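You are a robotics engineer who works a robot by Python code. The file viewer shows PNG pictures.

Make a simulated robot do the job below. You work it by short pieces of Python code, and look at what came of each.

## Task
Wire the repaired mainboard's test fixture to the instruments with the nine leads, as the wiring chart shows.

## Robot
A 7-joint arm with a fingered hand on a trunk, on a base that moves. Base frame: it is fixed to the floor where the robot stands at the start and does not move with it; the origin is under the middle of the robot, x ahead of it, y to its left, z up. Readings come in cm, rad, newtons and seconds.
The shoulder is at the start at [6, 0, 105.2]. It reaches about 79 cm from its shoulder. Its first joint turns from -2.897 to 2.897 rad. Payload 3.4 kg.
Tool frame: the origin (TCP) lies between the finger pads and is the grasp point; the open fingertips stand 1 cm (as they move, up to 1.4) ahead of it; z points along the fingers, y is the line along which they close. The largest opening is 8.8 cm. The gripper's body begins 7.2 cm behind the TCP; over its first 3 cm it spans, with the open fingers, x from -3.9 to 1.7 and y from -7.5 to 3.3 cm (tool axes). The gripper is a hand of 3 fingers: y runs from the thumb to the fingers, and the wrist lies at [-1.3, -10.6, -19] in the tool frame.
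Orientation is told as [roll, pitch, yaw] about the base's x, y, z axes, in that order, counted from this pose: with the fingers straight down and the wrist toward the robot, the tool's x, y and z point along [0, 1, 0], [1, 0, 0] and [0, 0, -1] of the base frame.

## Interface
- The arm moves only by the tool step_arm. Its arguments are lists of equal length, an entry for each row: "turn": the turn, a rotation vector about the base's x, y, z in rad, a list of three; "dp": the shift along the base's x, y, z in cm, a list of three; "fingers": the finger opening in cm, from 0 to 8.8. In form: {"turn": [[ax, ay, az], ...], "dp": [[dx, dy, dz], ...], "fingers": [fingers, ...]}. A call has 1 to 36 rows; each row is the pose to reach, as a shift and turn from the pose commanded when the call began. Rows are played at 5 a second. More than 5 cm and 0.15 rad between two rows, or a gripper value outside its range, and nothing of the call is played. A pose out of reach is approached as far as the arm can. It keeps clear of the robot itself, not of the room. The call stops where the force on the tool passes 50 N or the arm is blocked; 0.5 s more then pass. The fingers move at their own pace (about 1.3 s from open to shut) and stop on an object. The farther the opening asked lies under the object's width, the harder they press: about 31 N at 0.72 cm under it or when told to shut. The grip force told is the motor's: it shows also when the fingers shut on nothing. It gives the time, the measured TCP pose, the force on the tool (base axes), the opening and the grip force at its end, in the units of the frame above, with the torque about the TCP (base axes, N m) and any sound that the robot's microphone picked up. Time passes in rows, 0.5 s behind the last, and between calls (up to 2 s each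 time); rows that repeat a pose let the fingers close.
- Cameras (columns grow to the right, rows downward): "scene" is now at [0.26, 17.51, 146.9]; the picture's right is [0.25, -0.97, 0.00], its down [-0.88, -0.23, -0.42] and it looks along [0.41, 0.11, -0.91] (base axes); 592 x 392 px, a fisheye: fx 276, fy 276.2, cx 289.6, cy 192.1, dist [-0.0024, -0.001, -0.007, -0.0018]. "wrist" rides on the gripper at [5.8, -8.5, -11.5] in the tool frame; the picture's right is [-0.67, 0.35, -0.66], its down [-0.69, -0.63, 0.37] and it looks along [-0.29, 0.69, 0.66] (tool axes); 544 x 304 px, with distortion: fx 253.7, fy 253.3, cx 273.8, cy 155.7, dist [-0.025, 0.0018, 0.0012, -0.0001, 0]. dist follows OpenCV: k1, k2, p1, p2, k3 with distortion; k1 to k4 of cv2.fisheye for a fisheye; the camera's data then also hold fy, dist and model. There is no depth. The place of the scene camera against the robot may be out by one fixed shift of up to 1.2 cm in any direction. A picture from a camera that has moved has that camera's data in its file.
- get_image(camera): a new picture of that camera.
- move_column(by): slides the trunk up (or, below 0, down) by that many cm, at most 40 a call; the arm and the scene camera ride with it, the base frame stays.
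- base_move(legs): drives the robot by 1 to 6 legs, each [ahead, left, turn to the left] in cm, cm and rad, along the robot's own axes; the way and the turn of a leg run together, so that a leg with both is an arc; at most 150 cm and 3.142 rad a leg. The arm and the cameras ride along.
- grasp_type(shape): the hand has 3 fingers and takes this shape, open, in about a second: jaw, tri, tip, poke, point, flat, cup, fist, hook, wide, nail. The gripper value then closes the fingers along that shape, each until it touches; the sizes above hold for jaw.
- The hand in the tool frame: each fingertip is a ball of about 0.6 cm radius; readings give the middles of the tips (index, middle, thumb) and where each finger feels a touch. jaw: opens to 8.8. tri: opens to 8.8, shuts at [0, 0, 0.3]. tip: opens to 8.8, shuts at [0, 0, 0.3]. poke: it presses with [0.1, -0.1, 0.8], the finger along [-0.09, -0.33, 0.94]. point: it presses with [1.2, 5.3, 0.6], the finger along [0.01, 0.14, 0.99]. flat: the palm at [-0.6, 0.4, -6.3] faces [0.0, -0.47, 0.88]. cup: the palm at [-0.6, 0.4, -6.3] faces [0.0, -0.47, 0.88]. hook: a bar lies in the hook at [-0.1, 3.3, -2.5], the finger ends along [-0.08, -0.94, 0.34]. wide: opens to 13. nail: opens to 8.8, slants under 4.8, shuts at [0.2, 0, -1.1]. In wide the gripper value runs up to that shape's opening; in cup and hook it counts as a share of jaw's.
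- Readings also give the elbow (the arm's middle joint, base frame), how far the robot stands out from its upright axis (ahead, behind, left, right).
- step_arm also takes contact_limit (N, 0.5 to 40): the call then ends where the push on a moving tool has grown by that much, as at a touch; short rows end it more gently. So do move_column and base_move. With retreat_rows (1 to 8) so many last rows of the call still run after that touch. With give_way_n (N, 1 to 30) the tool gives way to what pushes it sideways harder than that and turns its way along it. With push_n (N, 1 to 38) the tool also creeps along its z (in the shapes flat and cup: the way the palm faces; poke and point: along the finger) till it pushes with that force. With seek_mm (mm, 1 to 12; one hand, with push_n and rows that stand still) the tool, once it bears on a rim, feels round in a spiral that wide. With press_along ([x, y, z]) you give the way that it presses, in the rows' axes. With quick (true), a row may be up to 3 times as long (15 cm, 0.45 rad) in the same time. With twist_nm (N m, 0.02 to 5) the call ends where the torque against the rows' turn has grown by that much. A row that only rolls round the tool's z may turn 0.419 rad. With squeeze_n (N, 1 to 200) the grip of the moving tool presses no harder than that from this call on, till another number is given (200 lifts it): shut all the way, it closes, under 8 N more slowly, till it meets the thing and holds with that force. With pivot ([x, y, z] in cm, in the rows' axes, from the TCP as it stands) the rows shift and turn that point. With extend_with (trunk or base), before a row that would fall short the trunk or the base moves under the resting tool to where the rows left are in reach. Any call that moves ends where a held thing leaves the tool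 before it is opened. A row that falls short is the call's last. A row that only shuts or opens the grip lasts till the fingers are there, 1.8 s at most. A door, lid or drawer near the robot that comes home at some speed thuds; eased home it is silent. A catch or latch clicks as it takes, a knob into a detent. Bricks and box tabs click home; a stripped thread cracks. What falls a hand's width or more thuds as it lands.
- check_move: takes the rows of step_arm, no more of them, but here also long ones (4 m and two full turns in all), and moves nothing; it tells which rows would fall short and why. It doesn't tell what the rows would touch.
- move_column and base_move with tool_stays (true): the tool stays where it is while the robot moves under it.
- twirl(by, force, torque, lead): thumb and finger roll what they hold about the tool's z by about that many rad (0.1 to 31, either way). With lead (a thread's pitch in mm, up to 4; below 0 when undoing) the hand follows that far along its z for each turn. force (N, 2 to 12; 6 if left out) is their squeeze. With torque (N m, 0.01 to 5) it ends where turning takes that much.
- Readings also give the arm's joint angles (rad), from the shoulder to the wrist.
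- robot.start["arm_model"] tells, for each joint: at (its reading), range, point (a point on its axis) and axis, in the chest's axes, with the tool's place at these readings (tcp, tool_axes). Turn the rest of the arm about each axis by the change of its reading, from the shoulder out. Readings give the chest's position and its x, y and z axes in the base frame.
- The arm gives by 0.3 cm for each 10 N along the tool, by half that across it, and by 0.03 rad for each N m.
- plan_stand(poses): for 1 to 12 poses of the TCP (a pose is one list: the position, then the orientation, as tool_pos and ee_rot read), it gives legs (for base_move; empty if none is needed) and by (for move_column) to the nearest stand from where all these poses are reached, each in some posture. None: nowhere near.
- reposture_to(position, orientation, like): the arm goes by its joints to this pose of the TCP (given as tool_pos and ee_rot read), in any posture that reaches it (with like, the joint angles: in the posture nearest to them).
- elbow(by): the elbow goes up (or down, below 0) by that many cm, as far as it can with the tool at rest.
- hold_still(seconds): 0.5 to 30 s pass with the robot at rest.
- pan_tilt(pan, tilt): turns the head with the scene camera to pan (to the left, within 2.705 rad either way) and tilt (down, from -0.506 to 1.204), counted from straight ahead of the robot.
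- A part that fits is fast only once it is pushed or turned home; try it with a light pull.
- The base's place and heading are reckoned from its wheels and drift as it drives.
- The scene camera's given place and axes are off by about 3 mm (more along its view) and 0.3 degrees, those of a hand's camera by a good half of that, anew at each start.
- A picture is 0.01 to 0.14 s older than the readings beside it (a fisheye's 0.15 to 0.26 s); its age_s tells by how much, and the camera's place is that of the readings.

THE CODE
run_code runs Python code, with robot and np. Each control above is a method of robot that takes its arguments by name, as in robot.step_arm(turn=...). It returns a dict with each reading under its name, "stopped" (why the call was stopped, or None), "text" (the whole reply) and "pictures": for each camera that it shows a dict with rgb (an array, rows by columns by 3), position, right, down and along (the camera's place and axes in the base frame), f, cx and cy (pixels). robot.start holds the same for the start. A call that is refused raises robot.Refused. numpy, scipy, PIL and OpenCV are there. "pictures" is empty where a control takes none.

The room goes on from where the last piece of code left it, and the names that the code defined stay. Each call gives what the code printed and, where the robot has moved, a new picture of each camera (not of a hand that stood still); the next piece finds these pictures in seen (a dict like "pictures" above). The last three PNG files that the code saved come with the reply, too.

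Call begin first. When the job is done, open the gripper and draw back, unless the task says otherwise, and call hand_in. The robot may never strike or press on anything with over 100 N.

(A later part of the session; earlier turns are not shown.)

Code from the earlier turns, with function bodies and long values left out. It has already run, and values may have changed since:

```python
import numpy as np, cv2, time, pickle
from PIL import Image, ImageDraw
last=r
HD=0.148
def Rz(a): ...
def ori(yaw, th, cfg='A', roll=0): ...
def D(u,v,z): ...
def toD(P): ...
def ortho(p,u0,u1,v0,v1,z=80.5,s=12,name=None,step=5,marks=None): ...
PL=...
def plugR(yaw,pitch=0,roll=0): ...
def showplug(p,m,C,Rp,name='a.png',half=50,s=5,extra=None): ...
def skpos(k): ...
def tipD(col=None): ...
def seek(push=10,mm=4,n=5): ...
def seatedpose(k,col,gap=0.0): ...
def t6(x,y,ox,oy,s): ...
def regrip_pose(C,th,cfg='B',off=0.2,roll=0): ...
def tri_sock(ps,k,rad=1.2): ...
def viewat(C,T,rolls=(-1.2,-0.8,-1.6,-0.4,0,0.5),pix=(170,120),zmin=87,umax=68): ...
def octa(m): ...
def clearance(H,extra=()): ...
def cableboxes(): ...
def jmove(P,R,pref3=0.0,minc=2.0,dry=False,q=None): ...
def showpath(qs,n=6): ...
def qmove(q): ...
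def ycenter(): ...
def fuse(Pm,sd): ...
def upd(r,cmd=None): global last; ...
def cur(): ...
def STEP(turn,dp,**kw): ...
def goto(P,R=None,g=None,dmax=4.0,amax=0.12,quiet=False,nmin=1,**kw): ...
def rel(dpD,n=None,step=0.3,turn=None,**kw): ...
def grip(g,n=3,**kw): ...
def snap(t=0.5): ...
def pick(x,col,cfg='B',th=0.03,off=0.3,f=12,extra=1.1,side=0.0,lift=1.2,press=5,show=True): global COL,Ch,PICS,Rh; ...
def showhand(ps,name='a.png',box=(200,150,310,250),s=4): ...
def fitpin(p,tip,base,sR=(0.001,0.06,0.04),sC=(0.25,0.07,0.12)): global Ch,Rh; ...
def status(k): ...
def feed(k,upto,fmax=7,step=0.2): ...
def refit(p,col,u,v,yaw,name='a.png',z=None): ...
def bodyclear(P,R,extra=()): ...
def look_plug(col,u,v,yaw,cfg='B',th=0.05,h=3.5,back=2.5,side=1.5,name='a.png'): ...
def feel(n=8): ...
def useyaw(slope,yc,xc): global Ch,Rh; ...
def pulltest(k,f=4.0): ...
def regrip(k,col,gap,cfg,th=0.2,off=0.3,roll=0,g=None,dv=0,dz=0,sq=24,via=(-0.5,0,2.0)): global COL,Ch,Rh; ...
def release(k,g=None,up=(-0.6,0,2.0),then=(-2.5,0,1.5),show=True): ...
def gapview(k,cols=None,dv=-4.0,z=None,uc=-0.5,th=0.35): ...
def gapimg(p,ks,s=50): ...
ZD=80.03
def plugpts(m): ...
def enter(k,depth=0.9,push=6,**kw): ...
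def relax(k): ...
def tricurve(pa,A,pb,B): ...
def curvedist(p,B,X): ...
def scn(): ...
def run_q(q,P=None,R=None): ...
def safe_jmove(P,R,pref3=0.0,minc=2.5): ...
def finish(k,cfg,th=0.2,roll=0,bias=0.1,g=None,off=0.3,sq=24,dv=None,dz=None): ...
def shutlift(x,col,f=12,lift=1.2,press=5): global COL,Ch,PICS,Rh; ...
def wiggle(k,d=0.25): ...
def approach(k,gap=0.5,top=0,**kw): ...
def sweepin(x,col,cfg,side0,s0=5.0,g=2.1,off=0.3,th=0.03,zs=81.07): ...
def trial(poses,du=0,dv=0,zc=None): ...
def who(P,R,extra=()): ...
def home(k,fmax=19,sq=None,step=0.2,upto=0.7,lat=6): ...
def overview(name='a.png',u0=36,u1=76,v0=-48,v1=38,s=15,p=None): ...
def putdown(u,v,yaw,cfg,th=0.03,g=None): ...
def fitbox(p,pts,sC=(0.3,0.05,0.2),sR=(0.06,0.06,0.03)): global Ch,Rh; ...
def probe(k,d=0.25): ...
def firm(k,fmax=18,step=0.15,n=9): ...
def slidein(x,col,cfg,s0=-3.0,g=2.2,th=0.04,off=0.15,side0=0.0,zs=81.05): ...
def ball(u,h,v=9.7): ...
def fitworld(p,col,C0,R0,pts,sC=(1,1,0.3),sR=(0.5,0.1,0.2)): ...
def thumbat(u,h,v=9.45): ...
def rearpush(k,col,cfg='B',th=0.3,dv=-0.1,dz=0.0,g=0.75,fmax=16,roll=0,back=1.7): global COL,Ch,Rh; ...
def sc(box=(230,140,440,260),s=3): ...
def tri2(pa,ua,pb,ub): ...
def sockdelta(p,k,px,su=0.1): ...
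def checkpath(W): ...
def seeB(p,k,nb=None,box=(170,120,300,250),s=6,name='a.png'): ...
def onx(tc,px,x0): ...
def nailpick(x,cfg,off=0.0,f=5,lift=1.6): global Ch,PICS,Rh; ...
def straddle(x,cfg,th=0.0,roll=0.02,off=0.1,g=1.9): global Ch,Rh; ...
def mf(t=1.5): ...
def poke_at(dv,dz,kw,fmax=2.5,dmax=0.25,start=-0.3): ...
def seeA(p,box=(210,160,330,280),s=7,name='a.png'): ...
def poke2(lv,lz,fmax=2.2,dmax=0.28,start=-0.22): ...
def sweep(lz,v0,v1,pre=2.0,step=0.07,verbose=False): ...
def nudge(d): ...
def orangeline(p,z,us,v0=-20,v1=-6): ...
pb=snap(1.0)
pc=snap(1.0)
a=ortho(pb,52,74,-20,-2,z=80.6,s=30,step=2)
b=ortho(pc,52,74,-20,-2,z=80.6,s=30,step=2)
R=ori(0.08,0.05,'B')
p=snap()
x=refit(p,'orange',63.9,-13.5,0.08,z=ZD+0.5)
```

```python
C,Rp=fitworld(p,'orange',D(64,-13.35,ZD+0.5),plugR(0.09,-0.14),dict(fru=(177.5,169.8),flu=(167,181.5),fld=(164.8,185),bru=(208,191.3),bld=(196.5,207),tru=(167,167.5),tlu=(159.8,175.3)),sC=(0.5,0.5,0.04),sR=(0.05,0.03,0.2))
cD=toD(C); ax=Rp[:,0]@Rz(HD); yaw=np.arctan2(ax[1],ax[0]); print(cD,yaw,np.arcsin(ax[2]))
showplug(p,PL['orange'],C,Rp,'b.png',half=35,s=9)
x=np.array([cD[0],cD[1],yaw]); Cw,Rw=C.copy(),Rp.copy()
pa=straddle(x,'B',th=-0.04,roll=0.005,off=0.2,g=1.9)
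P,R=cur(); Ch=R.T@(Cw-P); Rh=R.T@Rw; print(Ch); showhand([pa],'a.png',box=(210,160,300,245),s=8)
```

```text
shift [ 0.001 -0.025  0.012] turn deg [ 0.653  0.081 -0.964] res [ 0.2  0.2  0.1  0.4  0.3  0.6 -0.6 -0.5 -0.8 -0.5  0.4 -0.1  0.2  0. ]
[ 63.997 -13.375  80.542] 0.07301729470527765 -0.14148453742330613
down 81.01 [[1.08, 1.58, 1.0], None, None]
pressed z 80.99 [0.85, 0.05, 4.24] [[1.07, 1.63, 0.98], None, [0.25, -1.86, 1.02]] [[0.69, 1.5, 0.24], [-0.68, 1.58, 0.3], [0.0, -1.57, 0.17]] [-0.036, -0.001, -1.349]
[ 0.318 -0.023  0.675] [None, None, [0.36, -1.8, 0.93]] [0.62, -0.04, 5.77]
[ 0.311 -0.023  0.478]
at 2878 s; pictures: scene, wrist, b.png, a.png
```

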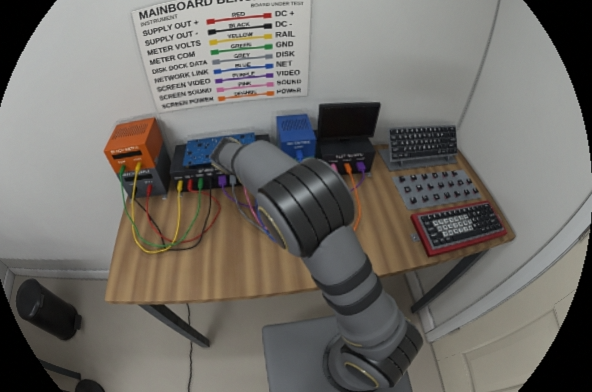

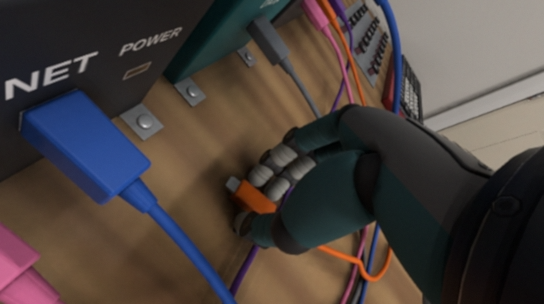

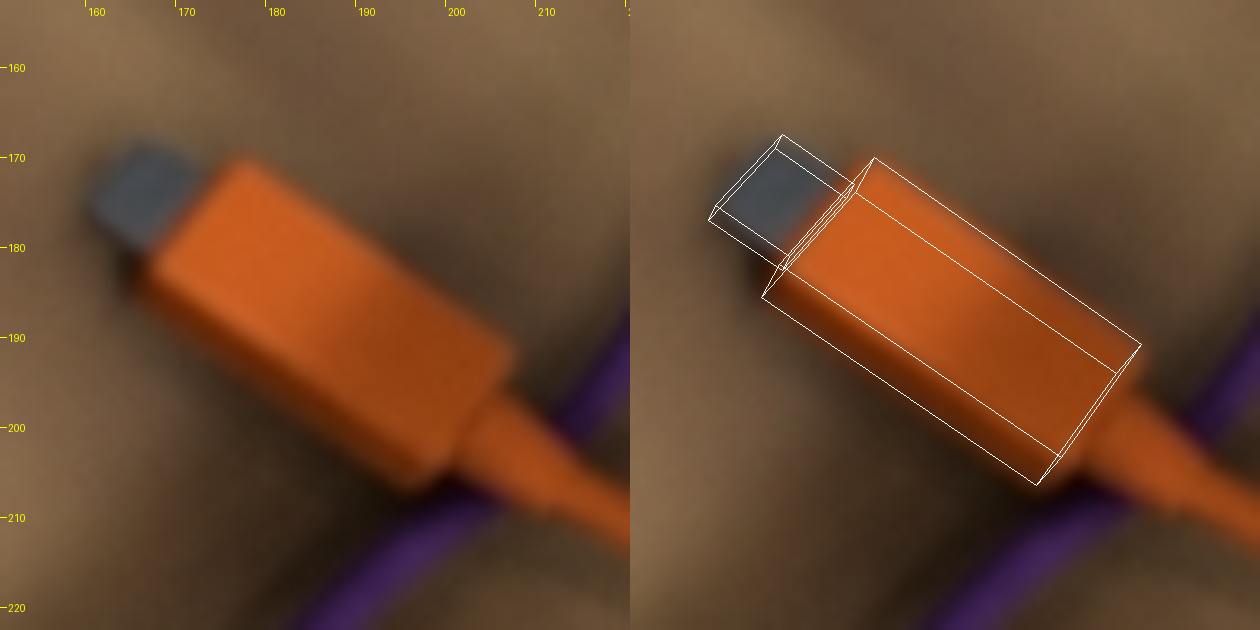

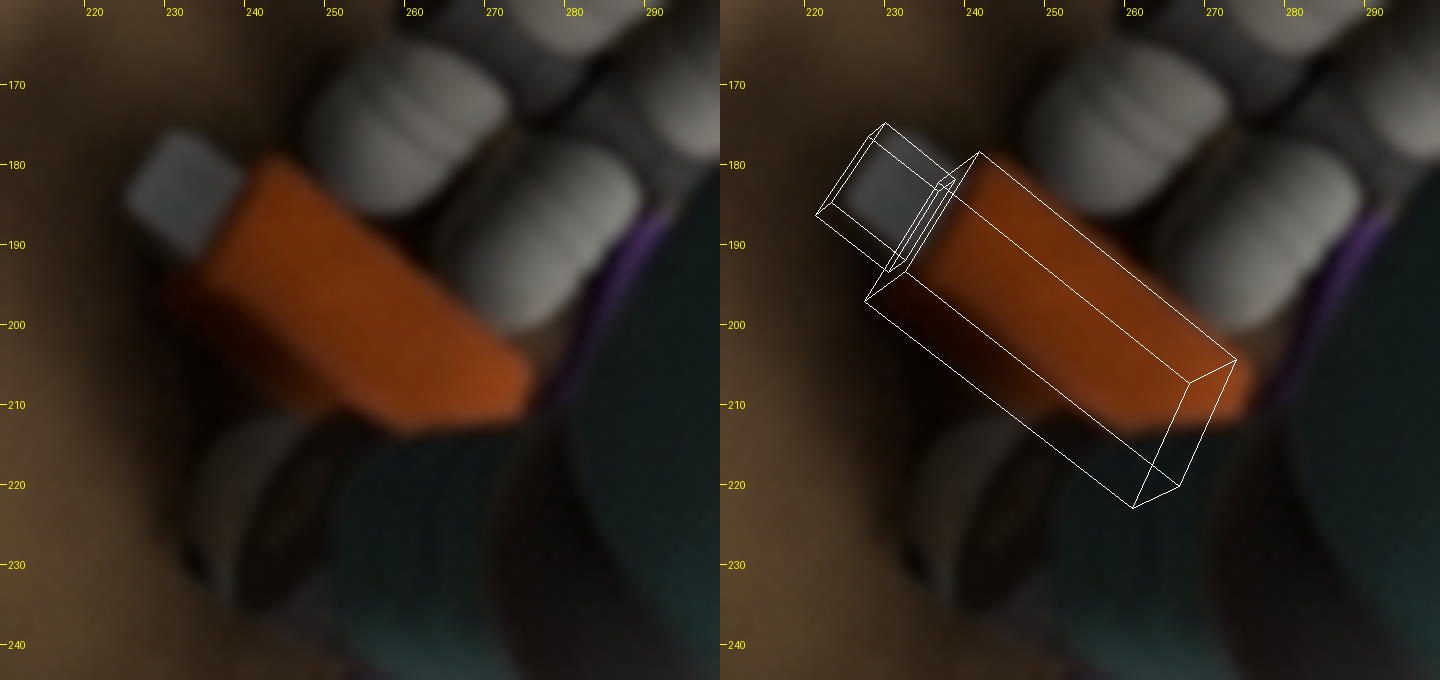

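```python
r=grip(0.0,8,squeeze_n=6,push_n=5,press_along=[0,0,-1]); print('shut',r['tool_pos'][2],r['gripper_width'],r['gripper_force'],r.get('mean force'),r.get('touch'),r['fingertips'])
pb=snap()
r=rel([0,0,0.7],step=0.25); s=feel(3); pc=snap(); print('6N',last['gripper_width'])
PP=[pa,pb,pc]
for f_ in (11,16):
    if s[3][:,2].max()>0.47: break
    grip(0.0,4,squeeze_n=f_); s=feel(4); PP.append(snap()); print(f_,last['gripper_width'],last['gripper_force'],last['fingertips'])
showhand(PP,'a.png',box=(210,165,290,245),s=6)
```

```text
shut 81.02 0.38 6.0 [0.22, 1.36, 5.7] [[0.81, 0.45, 0.31], [-0.85, 0.57, 0.32], [0.1, -1.05, 0.58]] [[0.8, 0.89, 0.38], [-0.79, 0.95, 0.31], [0.0, -1.19, 0.42]]
feel [[0.81, 0.5, 0.41], [-0.78, 0.57, 0.33], [0.01, -0.79, 0.4]] dy/dx -0.046 yc -0.13 gap 1.33
6N 0.35
feel [[0.84, 0.54, 0.41], [-0.7, 0.57, 0.3], [0.06, -0.71, 0.32]] dy/dx -0.024 yc -0.08 gap 1.27
11 0.38 11.3 [[0.79, 0.9, 0.42], [-0.71, 1.01, 0.3], [0.16, -1.04, 0.3]]
feel [[0.81, 0.48, 0.41], [-0.82, 0.6, 0.29], [0.09, -0.69, 0.31]] dy/dx -0.075 yc -0.07 gap 1.23
16 0.38 16.7 [[0.96, 0.76, 0.43], [-0.86, 1.0, 0.35], [0.16, -1.04, 0.3]]
at 2890 s; pictures: scene, wrist, a.png
```

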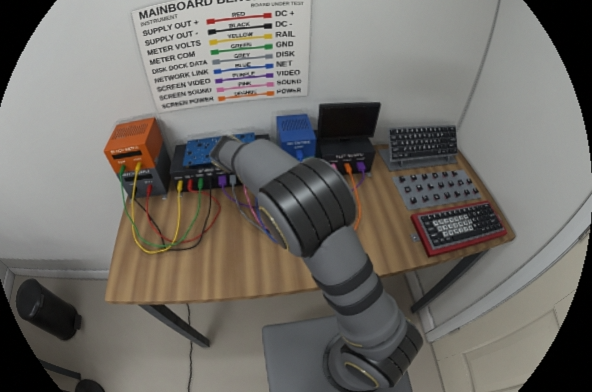

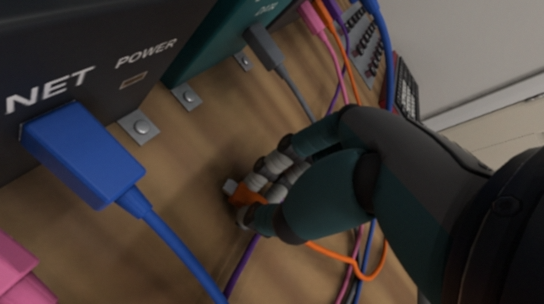

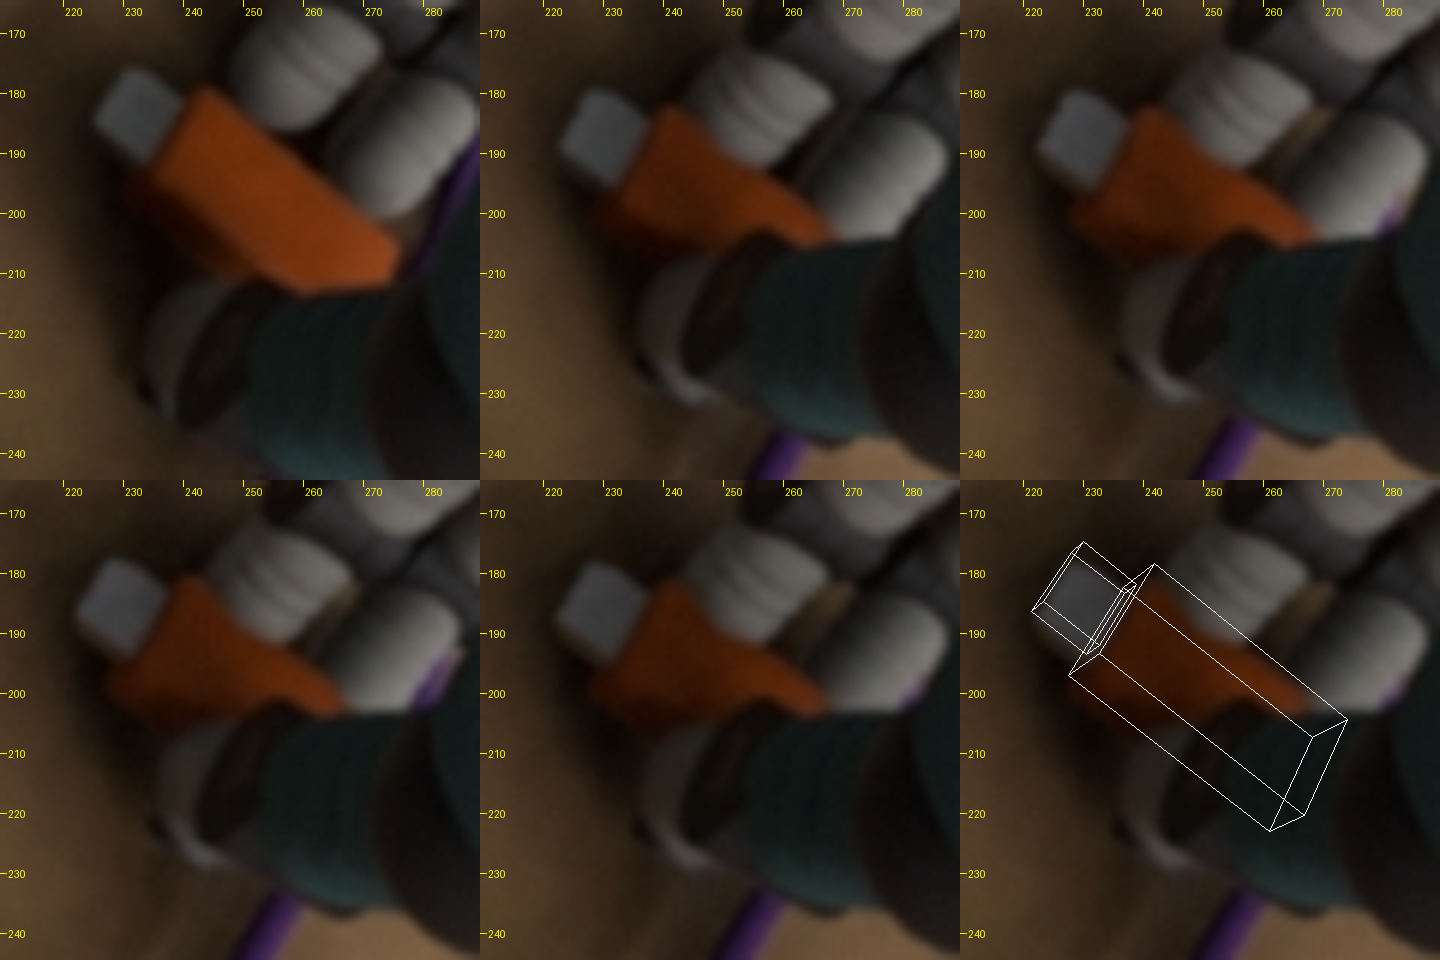

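```python
Ch=np.array([0.25,-0.08,0.5]); p=PP[-1]
fitbox(p,dict(fru=(241.7,181),fld=(227.3,199.5),tru=(229,177.8),tlu=(221.8,187.5)),sC=(0.2,0.06,0.06),sR=(0.03,0.03,0.05))
k='POWER'
goto(D(64,-12.5,86),ori(0.03,0.05,'B'),dmax=0.8,amax=0.05,contact_limit=4); s=feel(5); p=snap(); print(last['gripper_width'])
showhand([p],'b.png',box=(210,165,290,245),s=8)
```

```text
shift [-0.005 -0.037  0.023] turn deg [-0.337  0.97   0.856] res [-0.6 -0.2 -0.2  0.3  0.2 -0.4  0.8  0.1]
Ch [ 0.245 -0.117  0.523] tip [ 2.21  -0.145  0.765]
at [ 63.97 -12.48  85.97] q [-0.705, 0.538, -0.262, 1.501, -0.48, 1.395, 2.169] F [-0.8  0.4 -0.7] w 0.34
feel [[0.87, 0.54, 0.41], [-0.68, 0.57, 0.35], [0.1, -0.78, 0.28]] dy/dx -0.017 yc -0.11 gap 1.33
0.22
at 2896 s; pictures: scene, wrist, b.png
```

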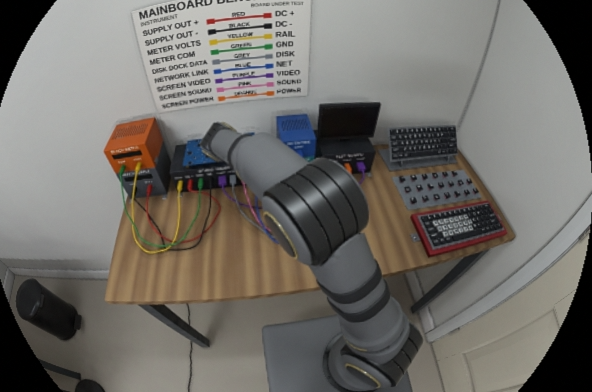

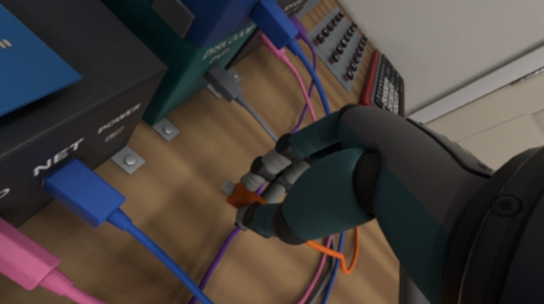

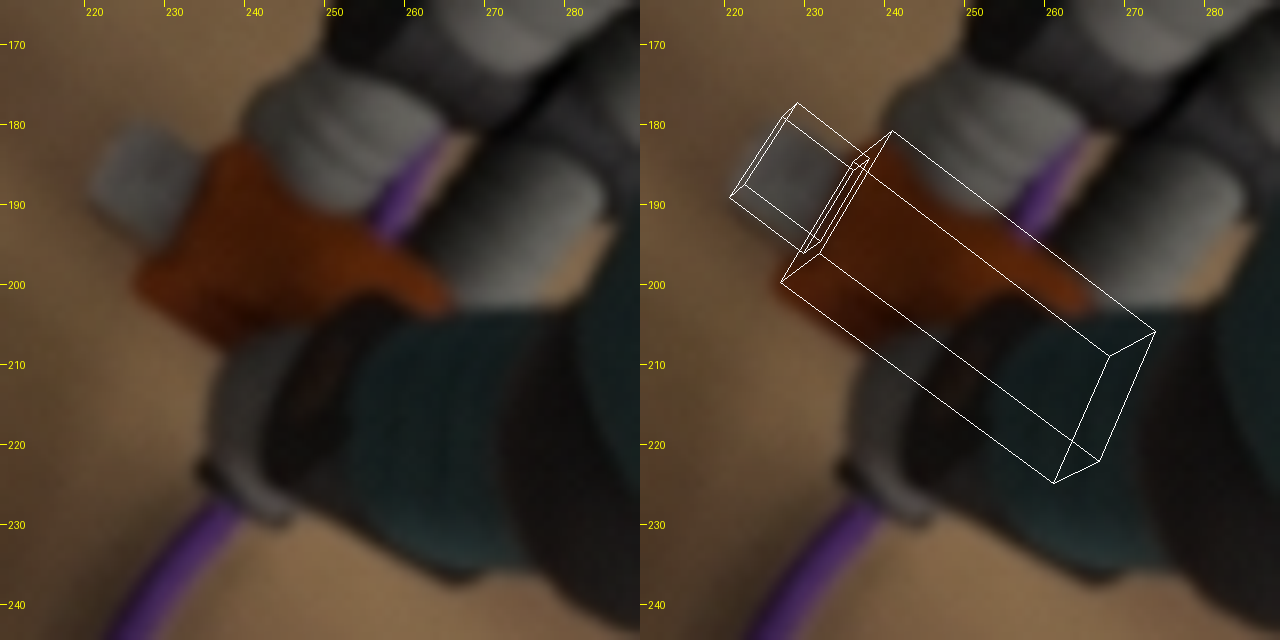

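```python
R=ori(0.06,-0.04,'B',-0.005); goto(D(63.7,-13.35,82),R,dmax=0.8,amax=0.05,contact_limit=4); snap(); goto(D(63.7,-13.35,81.4),R,quiet=True,nmin=3,contact_limit=3)
r=rel([0,0,-0.6],step=0.1,contact_limit=1.5); print(toD(cur()[0]),r.get('touch'))
grip(2.0,5); pa=snap(); print(last.get('touch'),last['mean force'],last['fingertips'],last['gripper_width'])
seeB(pa,k,box=(210,160,300,245),s=8)
```

```text
at [ 63.67 -13.31  81.95] q [-0.665, 0.618, -0.248, 1.504, -0.45, 1.353, 2.114] F [ 0.3 -0.9 -0.4] w 0.33
[ 63.758 -13.5    81.324] [[0.69, 0.56, 0.41], [-0.58, 0.65, 0.27], [0.09, -0.81, 0.44]]
None [0.17, -0.12, 0.27] [[0.75, 1.67, 0.28], [-0.71, 1.63, 0.3], [0.0, -1.71, 0.15]] 2.15
at 2904 s; pictures: scene, wrist, a.png
```

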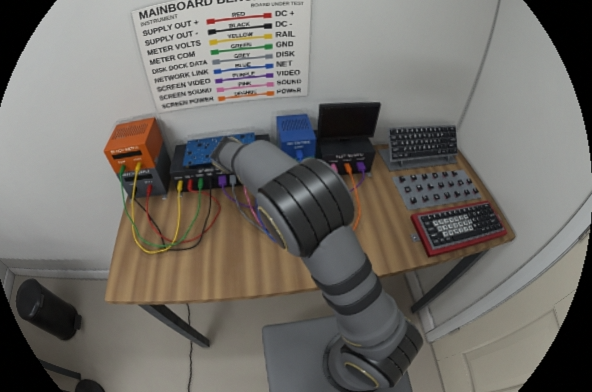

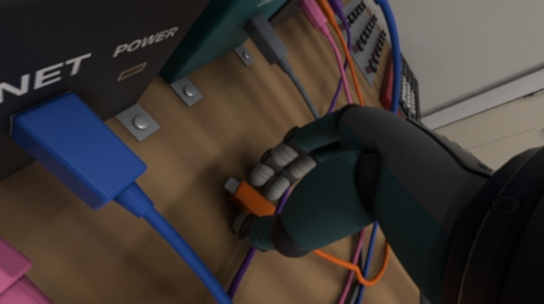

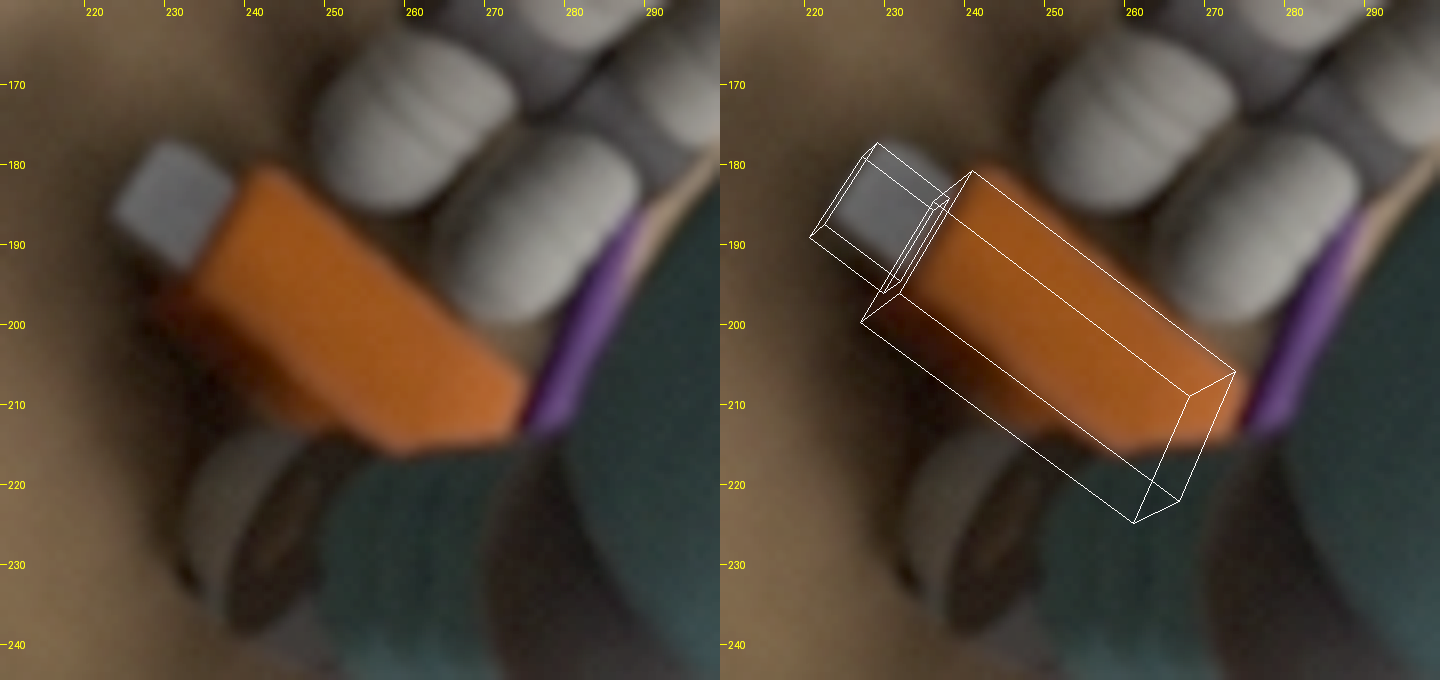

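```python
for i in range(8):
    r=STEP([[0,0,0]]*3,[[0,0,-0.05]]*3); F=np.array(last['mean force']); print(round(cur()[0][2],2),F,last.get('touch'))
    if F[2]>0.9 or last.get('touch'): break
pa=snap(); zpick=cur()[0][2]
r=grip(0.0,7,squeeze_n=8); print('shut',r['tool_pos'][2],r['gripper_width'],r['gripper_force'],r.get('mean force'),r.get('touch'),r['fingertips'])
pb=snap()
r=rel([0,0,0.7],step=0.25); s=feel(3); pc=snap(); print('8N',last['gripper_width'])
PP=[pa,pb,pc]
for f_ in (12,16):
    if s[3][:,2].max()>0.47: break
    grip(0.0,4,squeeze_n=f_); s=feel(4); PP.append(snap()); print(f_,last['gripper_width'],last['gripper_force'],last['fingertips'])
showhand(PP,'a.png',box=(210,165,290,245),s=6)
```

```text
81.13 [0.02 0.14 0.44] [[1.03, 1.63, 1.02], None, [0.32, -2.04, 0.99]]
shut 80.99 0.79 8.6 [0.19, -0.28, 2.22] [[0.94, 0.63, 0.58], [-0.69, 0.52, 0.22], [-0.05, -0.8, 0.16]] [[0.75, 0.87, 0.41], [-0.69, 0.88, 0.29], [0.01, -1.15, 0.2]]
feel [[0.74, 0.5, 0.33], [-0.7, 0.51, 0.35], [0.07, -0.79, 0.28]] dy/dx -0.005 yc -0.14 gap 1.29
8N 0.72
feel [[0.79, 0.48, 0.4], [-0.81, 0.48, 0.4], [-0.02, -0.78, 0.29]] dy/dx 0.0 yc -0.15 gap 1.26
12 0.64 12.9 [[0.82, 0.81, 0.41], [-0.81, 0.98, 0.34], [-0.01, -1.26, 0.18]]
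feel [[0.66, 0.5, 0.29], [-0.72, 0.5, 0.4], [0.04, -0.78, 0.22]] dy/dx 0.004 yc -0.14 gap 1.27
16 0.63 16.1 [[0.79, 0.79, 0.31], [-0.82, 0.87, 0.35], [-0.01, -1.26, 0.18]]
at 2918 s; pictures: scene, wrist, a.png
```

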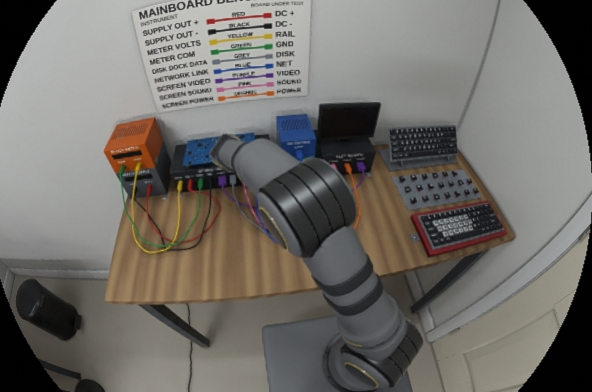

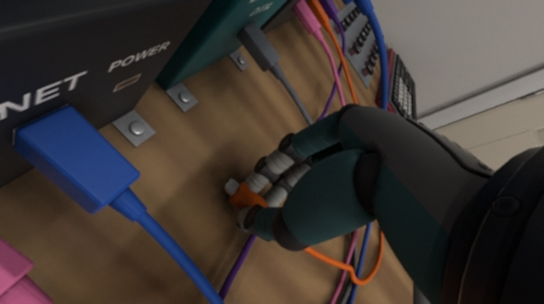

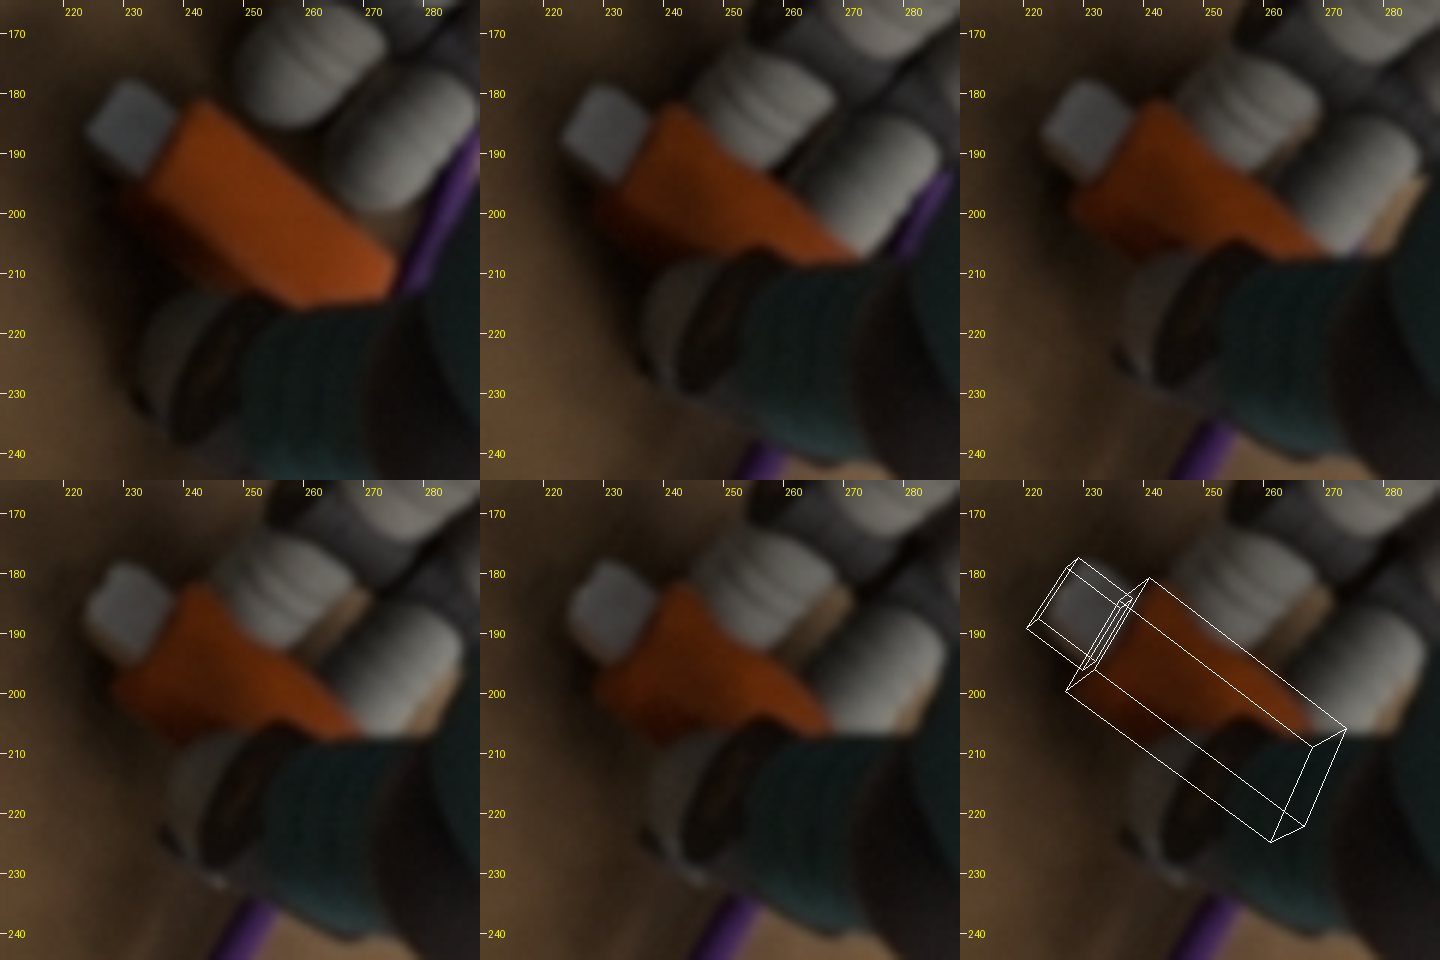

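```python
goto(D(64.5,-12,86),ori(0.03,0.08,'B'),dmax=0.8,amax=0.05,contact_limit=4); s=feel(4); p=snap(); print(last['gripper_width'])
showhand([p],'b.png',box=(210,165,290,245),s=8)
Ch=np.array([0.18,-0.12,0.5]); Rh=ori(0,0.105,'B').T@plugR(0)
fitbox(PP[-1],dict(fru=(243,180.8),fld=(228,199.5),tru=(230.5,177.5),tlu=(223,187)),sC=(0.2,0.06,0.04),sR=(0.03,0.02,0.04))
kw=dict(dv=0.05,dz=0.0,pitch=0.0)
p=approach(k,gap=0.5,top=1.5,**kw); seeB(p,k,'NET',box=(200,160,290,250),s=8)
```

```text
at [ 64.48 -12.    86.04] q [-0.716, 0.55, -0.267, 1.478, -0.482, 1.389, 2.183] F [0.  0.2 0.8] w 0.65
feel [[0.77, 0.49, 0.3], [-0.81, 0.48, 0.32], [-0.01, -0.84, 0.22]] dy/dx 0.003 yc -0.18 gap 1.33
0.64
shift [ 0.026 -0.005 -0.   ] turn deg [-0.302  0.202 -0.529] res [-0.6  0.1 -0.2  0.   0.1 -0.3  0.7  0.2]
Ch [ 0.206 -0.125  0.5  ] tip [ 2.174 -0.107  0.714]
  in,left,up [-0.44  0.03  0.01] F [ 0.1 -0.2 -0.2] T [-0.02 -0.02  0.01] w 0.64 touch [[0.56, 0.49, 0.24], [-0.8, 0.41, 0.31], [-0.13, -0.71, 0.19]]
at 2929 s; pictures: scene, wrist, b.png, a.png
```

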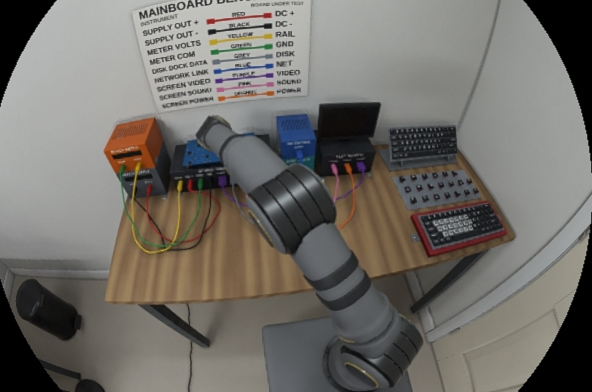

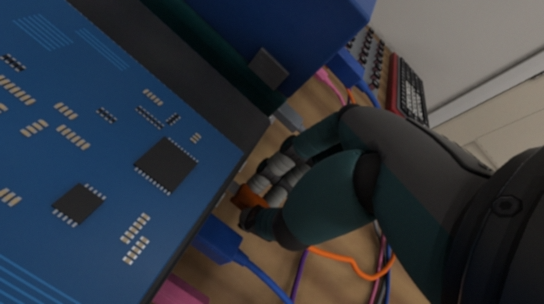

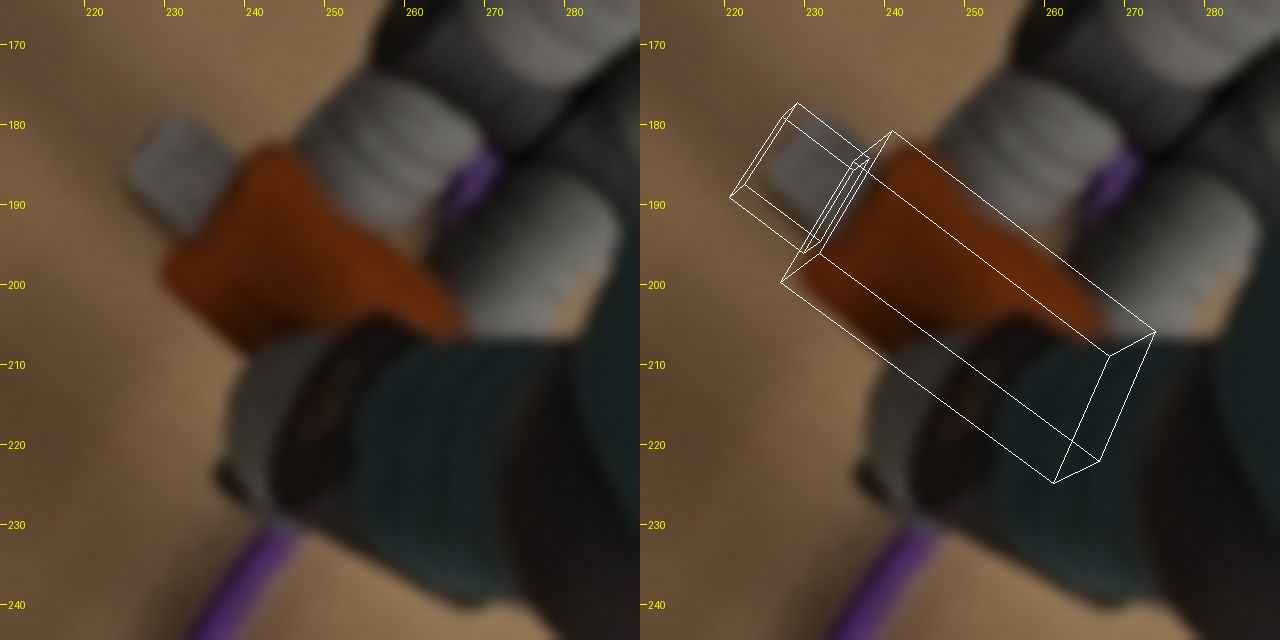

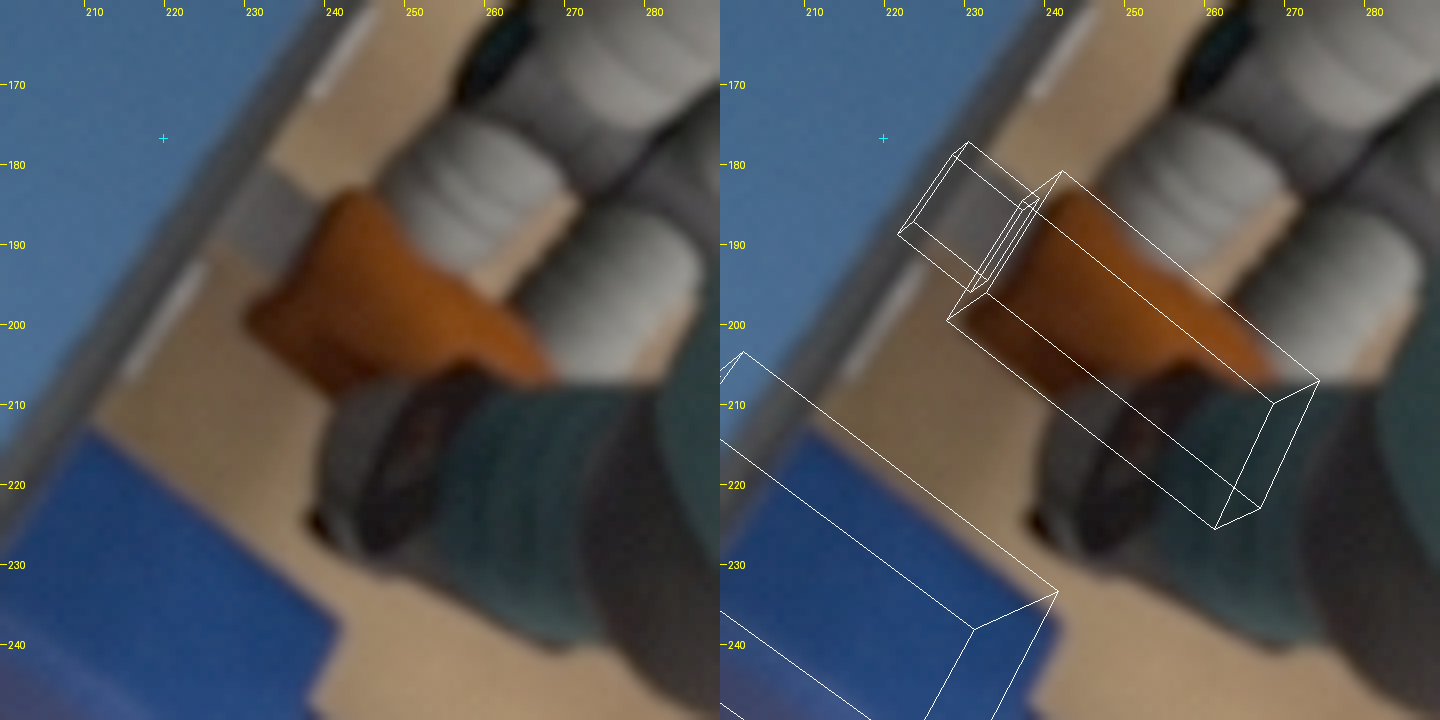

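```python
Ch[0]-=0.13
t,F=poke2(0.05,0.0,fmax=2.5,dmax=0.22,start=-0.3)
p=snap(); seeB(p,k,'NET',box=(200,160,290,250),s=8)
```

```text
(0.05, 0.0) 5  in,left,up [ 0.1  -0.04  0.09] F [-3.1  0.4 -0.4] T [-0.02  0.01  0.04] w 0.58 touch [[0.59, 0.44, 0.42], [-0.77, 0.48, 0.33], [0.04, -0.76, 0.3]]
at 2940 s; pictures: scene, wrist, a.png
```

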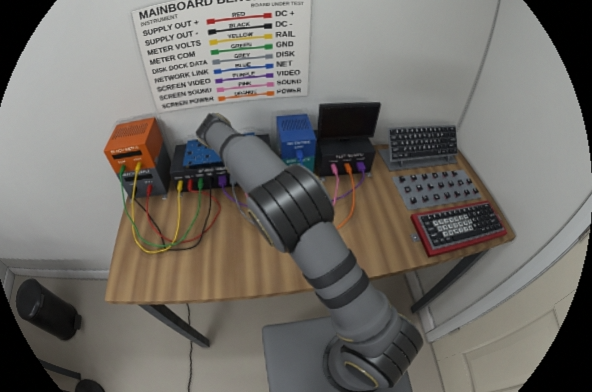

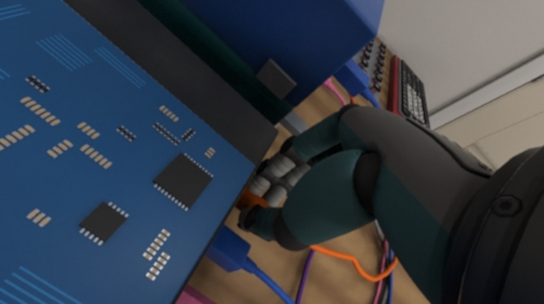

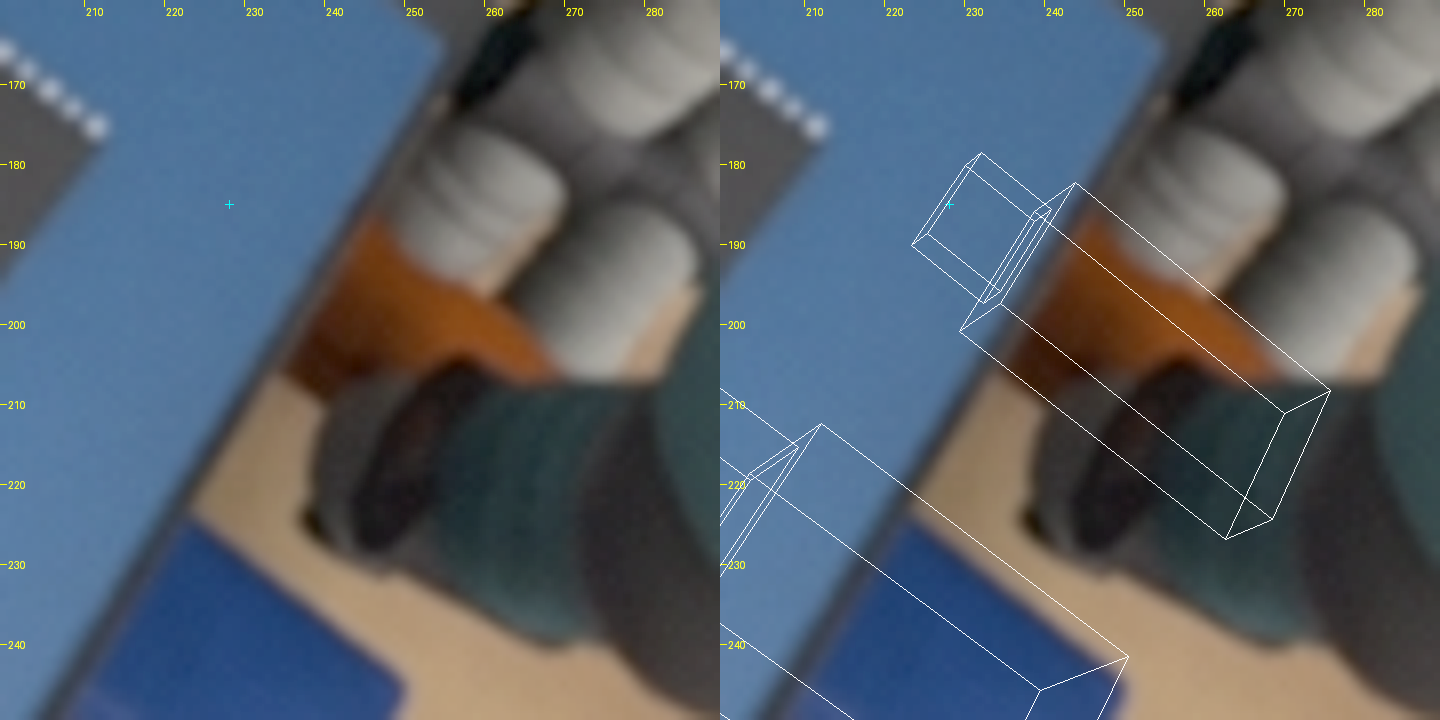

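```python
for i in range(5):
    ax=float(np.clip((2.2+F[0])*0.02,-0.04,0.05))
    t,F=nudge([ax,0.035,-0.045])
    if -F[0]<0.9 or F[2]>1.0 or F[1]<-1.0 or t[2]<-0.15: break
snap(); status(k)
```

```text
in,left,up [0.12 0.   0.1 ] F [-2.8  0.  -0.9] T [ 0.    0.03 -0.01] w 0.61 touch [[0.74, 0.53, 0.32], [-0.77, 0.61, 0.39], [0.06, -0.64, 0.24]]  
  in,left,up [0.14 0.02 0.09] F [-2.5  0.  -0.7] T [ 0.01  0.02 -0.01] w 0.62 touch [[0.65, 0.52, 0.29], [-0.84, 0.58, 0.3], [-0.07, -0.76, 0.19]]  
  in,left,up [0.11 0.08 0.04] F [-2.1 -0.4 -1.2] T [-0.02  0.04  0.  ] w 0.64 touch [[0.62, 0.56, 0.26], [-0.78, 0.47, 0.32], [0.05, -0.67, 0.19]]  
  in,left,up [ 0.17  0.05 -0.05] F [-1.2 -0.7 -0.6] T [-0.   -0.01 -0.04] w 0.61 touch [[0.76, 0.62, 0.31], [-0.76, 0.48, 0.3], [0.0, -0.76, 0.16]]  
  in,left,up [ 0.18  0.07 -0.08] F [-0.6 -0.5 -0.1] T [ 0.02 -0.    0.02] w 0.61 touch [[0.75, 0.63, 0.26], [-0.72, 0.45, 0.3], [0.02, -0.72, 0.22]]  
  in,left,up [ 0.12  0.1  -0.08] F [-1.  -0.4 -0.3] T [ 0.02  0.02 -0.03] w 0.61 touch [[0.8, 0.58, 0.3], [-0.79, 0.55, 0.36], [-0.04, -0.69, 0.15]]
at 2948 s; pictures: scene, wrist
```

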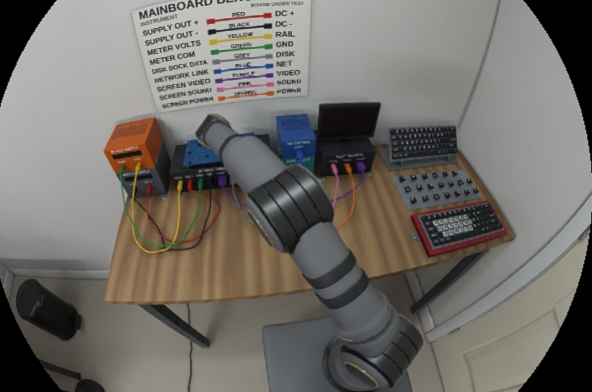

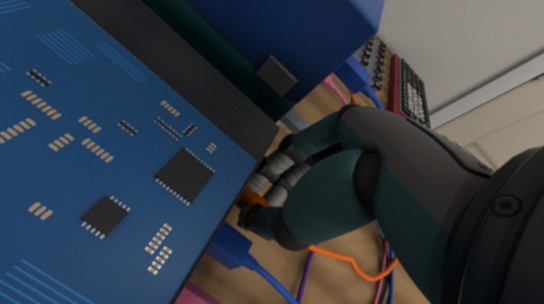

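```python
F=np.array(last['mean force'])@Rz(HD); heard=False; sq=16
for i in range(13):
    c=np.clip(F[1:]*0.025,-0.04,0.04)*(np.abs(F[1:])>0.6); c[1]=min(c[1],0)-0.005
    r=STEP([[0,0,0]]*3,[(Rz(HD)@np.array([0.1,*c])).tolist()]*3); t,F=status(k)
    heard|='snap' in str(r.get('heard',''))
    T=last.get('touch')
    if heard or -F[0]>15 or t[0]>1.05 or last['gripper_width']<0.35 or not T or any(q is None or q[2]>0.52 for q in T): break
    if -F[0]>7.5 and sq==16: sq=20; grip(0.0,3,squeeze_n=20); t,F=status(k)
p=snap(); seeB(p,k,'NET'); status(k); print(heard)
```

```text
in,left,up [ 0.23  0.07 -0.03] F [-4.8 -1.4 -0.4] T [-0.03  0.02 -0.02] w 0.61 touch [[0.77, 0.63, 0.42], [-0.78, 0.55, 0.28], [-0.03, -0.65, 0.24]]  
  in,left,up [ 0.23 -0.01  0.04] F [-5.2 -1.3 -0.4] T [-0.01  0.01 -0.01] w 0.6 touch [[0.81, 0.56, 0.29], [-0.77, 0.6, 0.31], [-0.06, -0.74, 0.15]]  
  in,left,up [ 0.29 -0.01  0.02] F [-6.6 -1.3 -0.4] T [-0.01  0.05 -0.01] w 0.6 touch [[0.86, 0.49, 0.26], [-0.81, 0.61, 0.35], [-0.1, -0.82, 0.16]]  
  in,left,up [ 0.34 -0.06  0.04] F [-7.9 -1.5 -0.2] T [-0.   -0.03 -0.02] w 0.58 touch [[0.64, 0.51, 0.28], [-0.81, 0.61, 0.33], [-0.16, -0.85, 0.22]]  
  in,left,up [ 0.41 -0.02 -0.1 ] F [-8.1 -3.7  0.3] T [-0.05  0.06 -0.01] w 0.64 touch [[0.31, 0.52, 0.29], [-0.53, 0.51, 0.19], [-0.12, -0.88, 0.14]]  
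  in,left,up [ 0.49  0.12 -0.12] F [-6.8  0.7  1.2] T [-0.04  0.03  0.01] w 0.56 touch [[0.53, 0.51, 0.38], [-0.43, 0.48, 0.41], [0.01, -0.84, 0.18]]  
  in,left,up [ 0.57  0.02 -0.1 ] F [-10.2  -0.6   0.4] T [-0.04  0.03  0.  ] w 0.56 touch [[0.53, 0.57, 0.32], [-0.57, 0.48, 0.38], [-0.16, -0.83, 0.28]]  
  in,left,up [ 0.59 -0.02 -0.1 ] F [-10.8  -0.7  -0. ] T [ 0.01  0.05 -0.03] w 0.56 touch [[0.49, 0.49, 0.31], [-0.49, 0.52, 0.35], [-0.16, -0.8, 0.19]]  
  in,left,up [ 0.65 -0.09 -0.11] F [-12.2  -1.4   1.1] T [-0.01  0.04  0.02] w 0.47 touch [[0.67, 0.45, 0.37], [-0.48, 0.53, 0.32], [-0.04, -0.81, 0.22]]  
  in,left,up [ 0.74 -0.12 -0.12] F [-11.8  -0.7   1.7] T [-0.01  0.06 -0.01] w 0.47 touch [[0.7, 0.54, 0.29], [-0.44, 0.49, 0.33], [0.05, -0.8, 0.23]] snap 
  in,left,up [ 0.75 -0.03 -0.05] F [-12.3  -0.7   1.5] T [-0.    0.05  0.03] w 0.48 touch [[0.73, 0.52, 0.26], [-0.47, 0.41, 0.41], [0.11, -0.95, 0.19]]  
True
at 2957 s; pictures: scene, wrist, a.png
```

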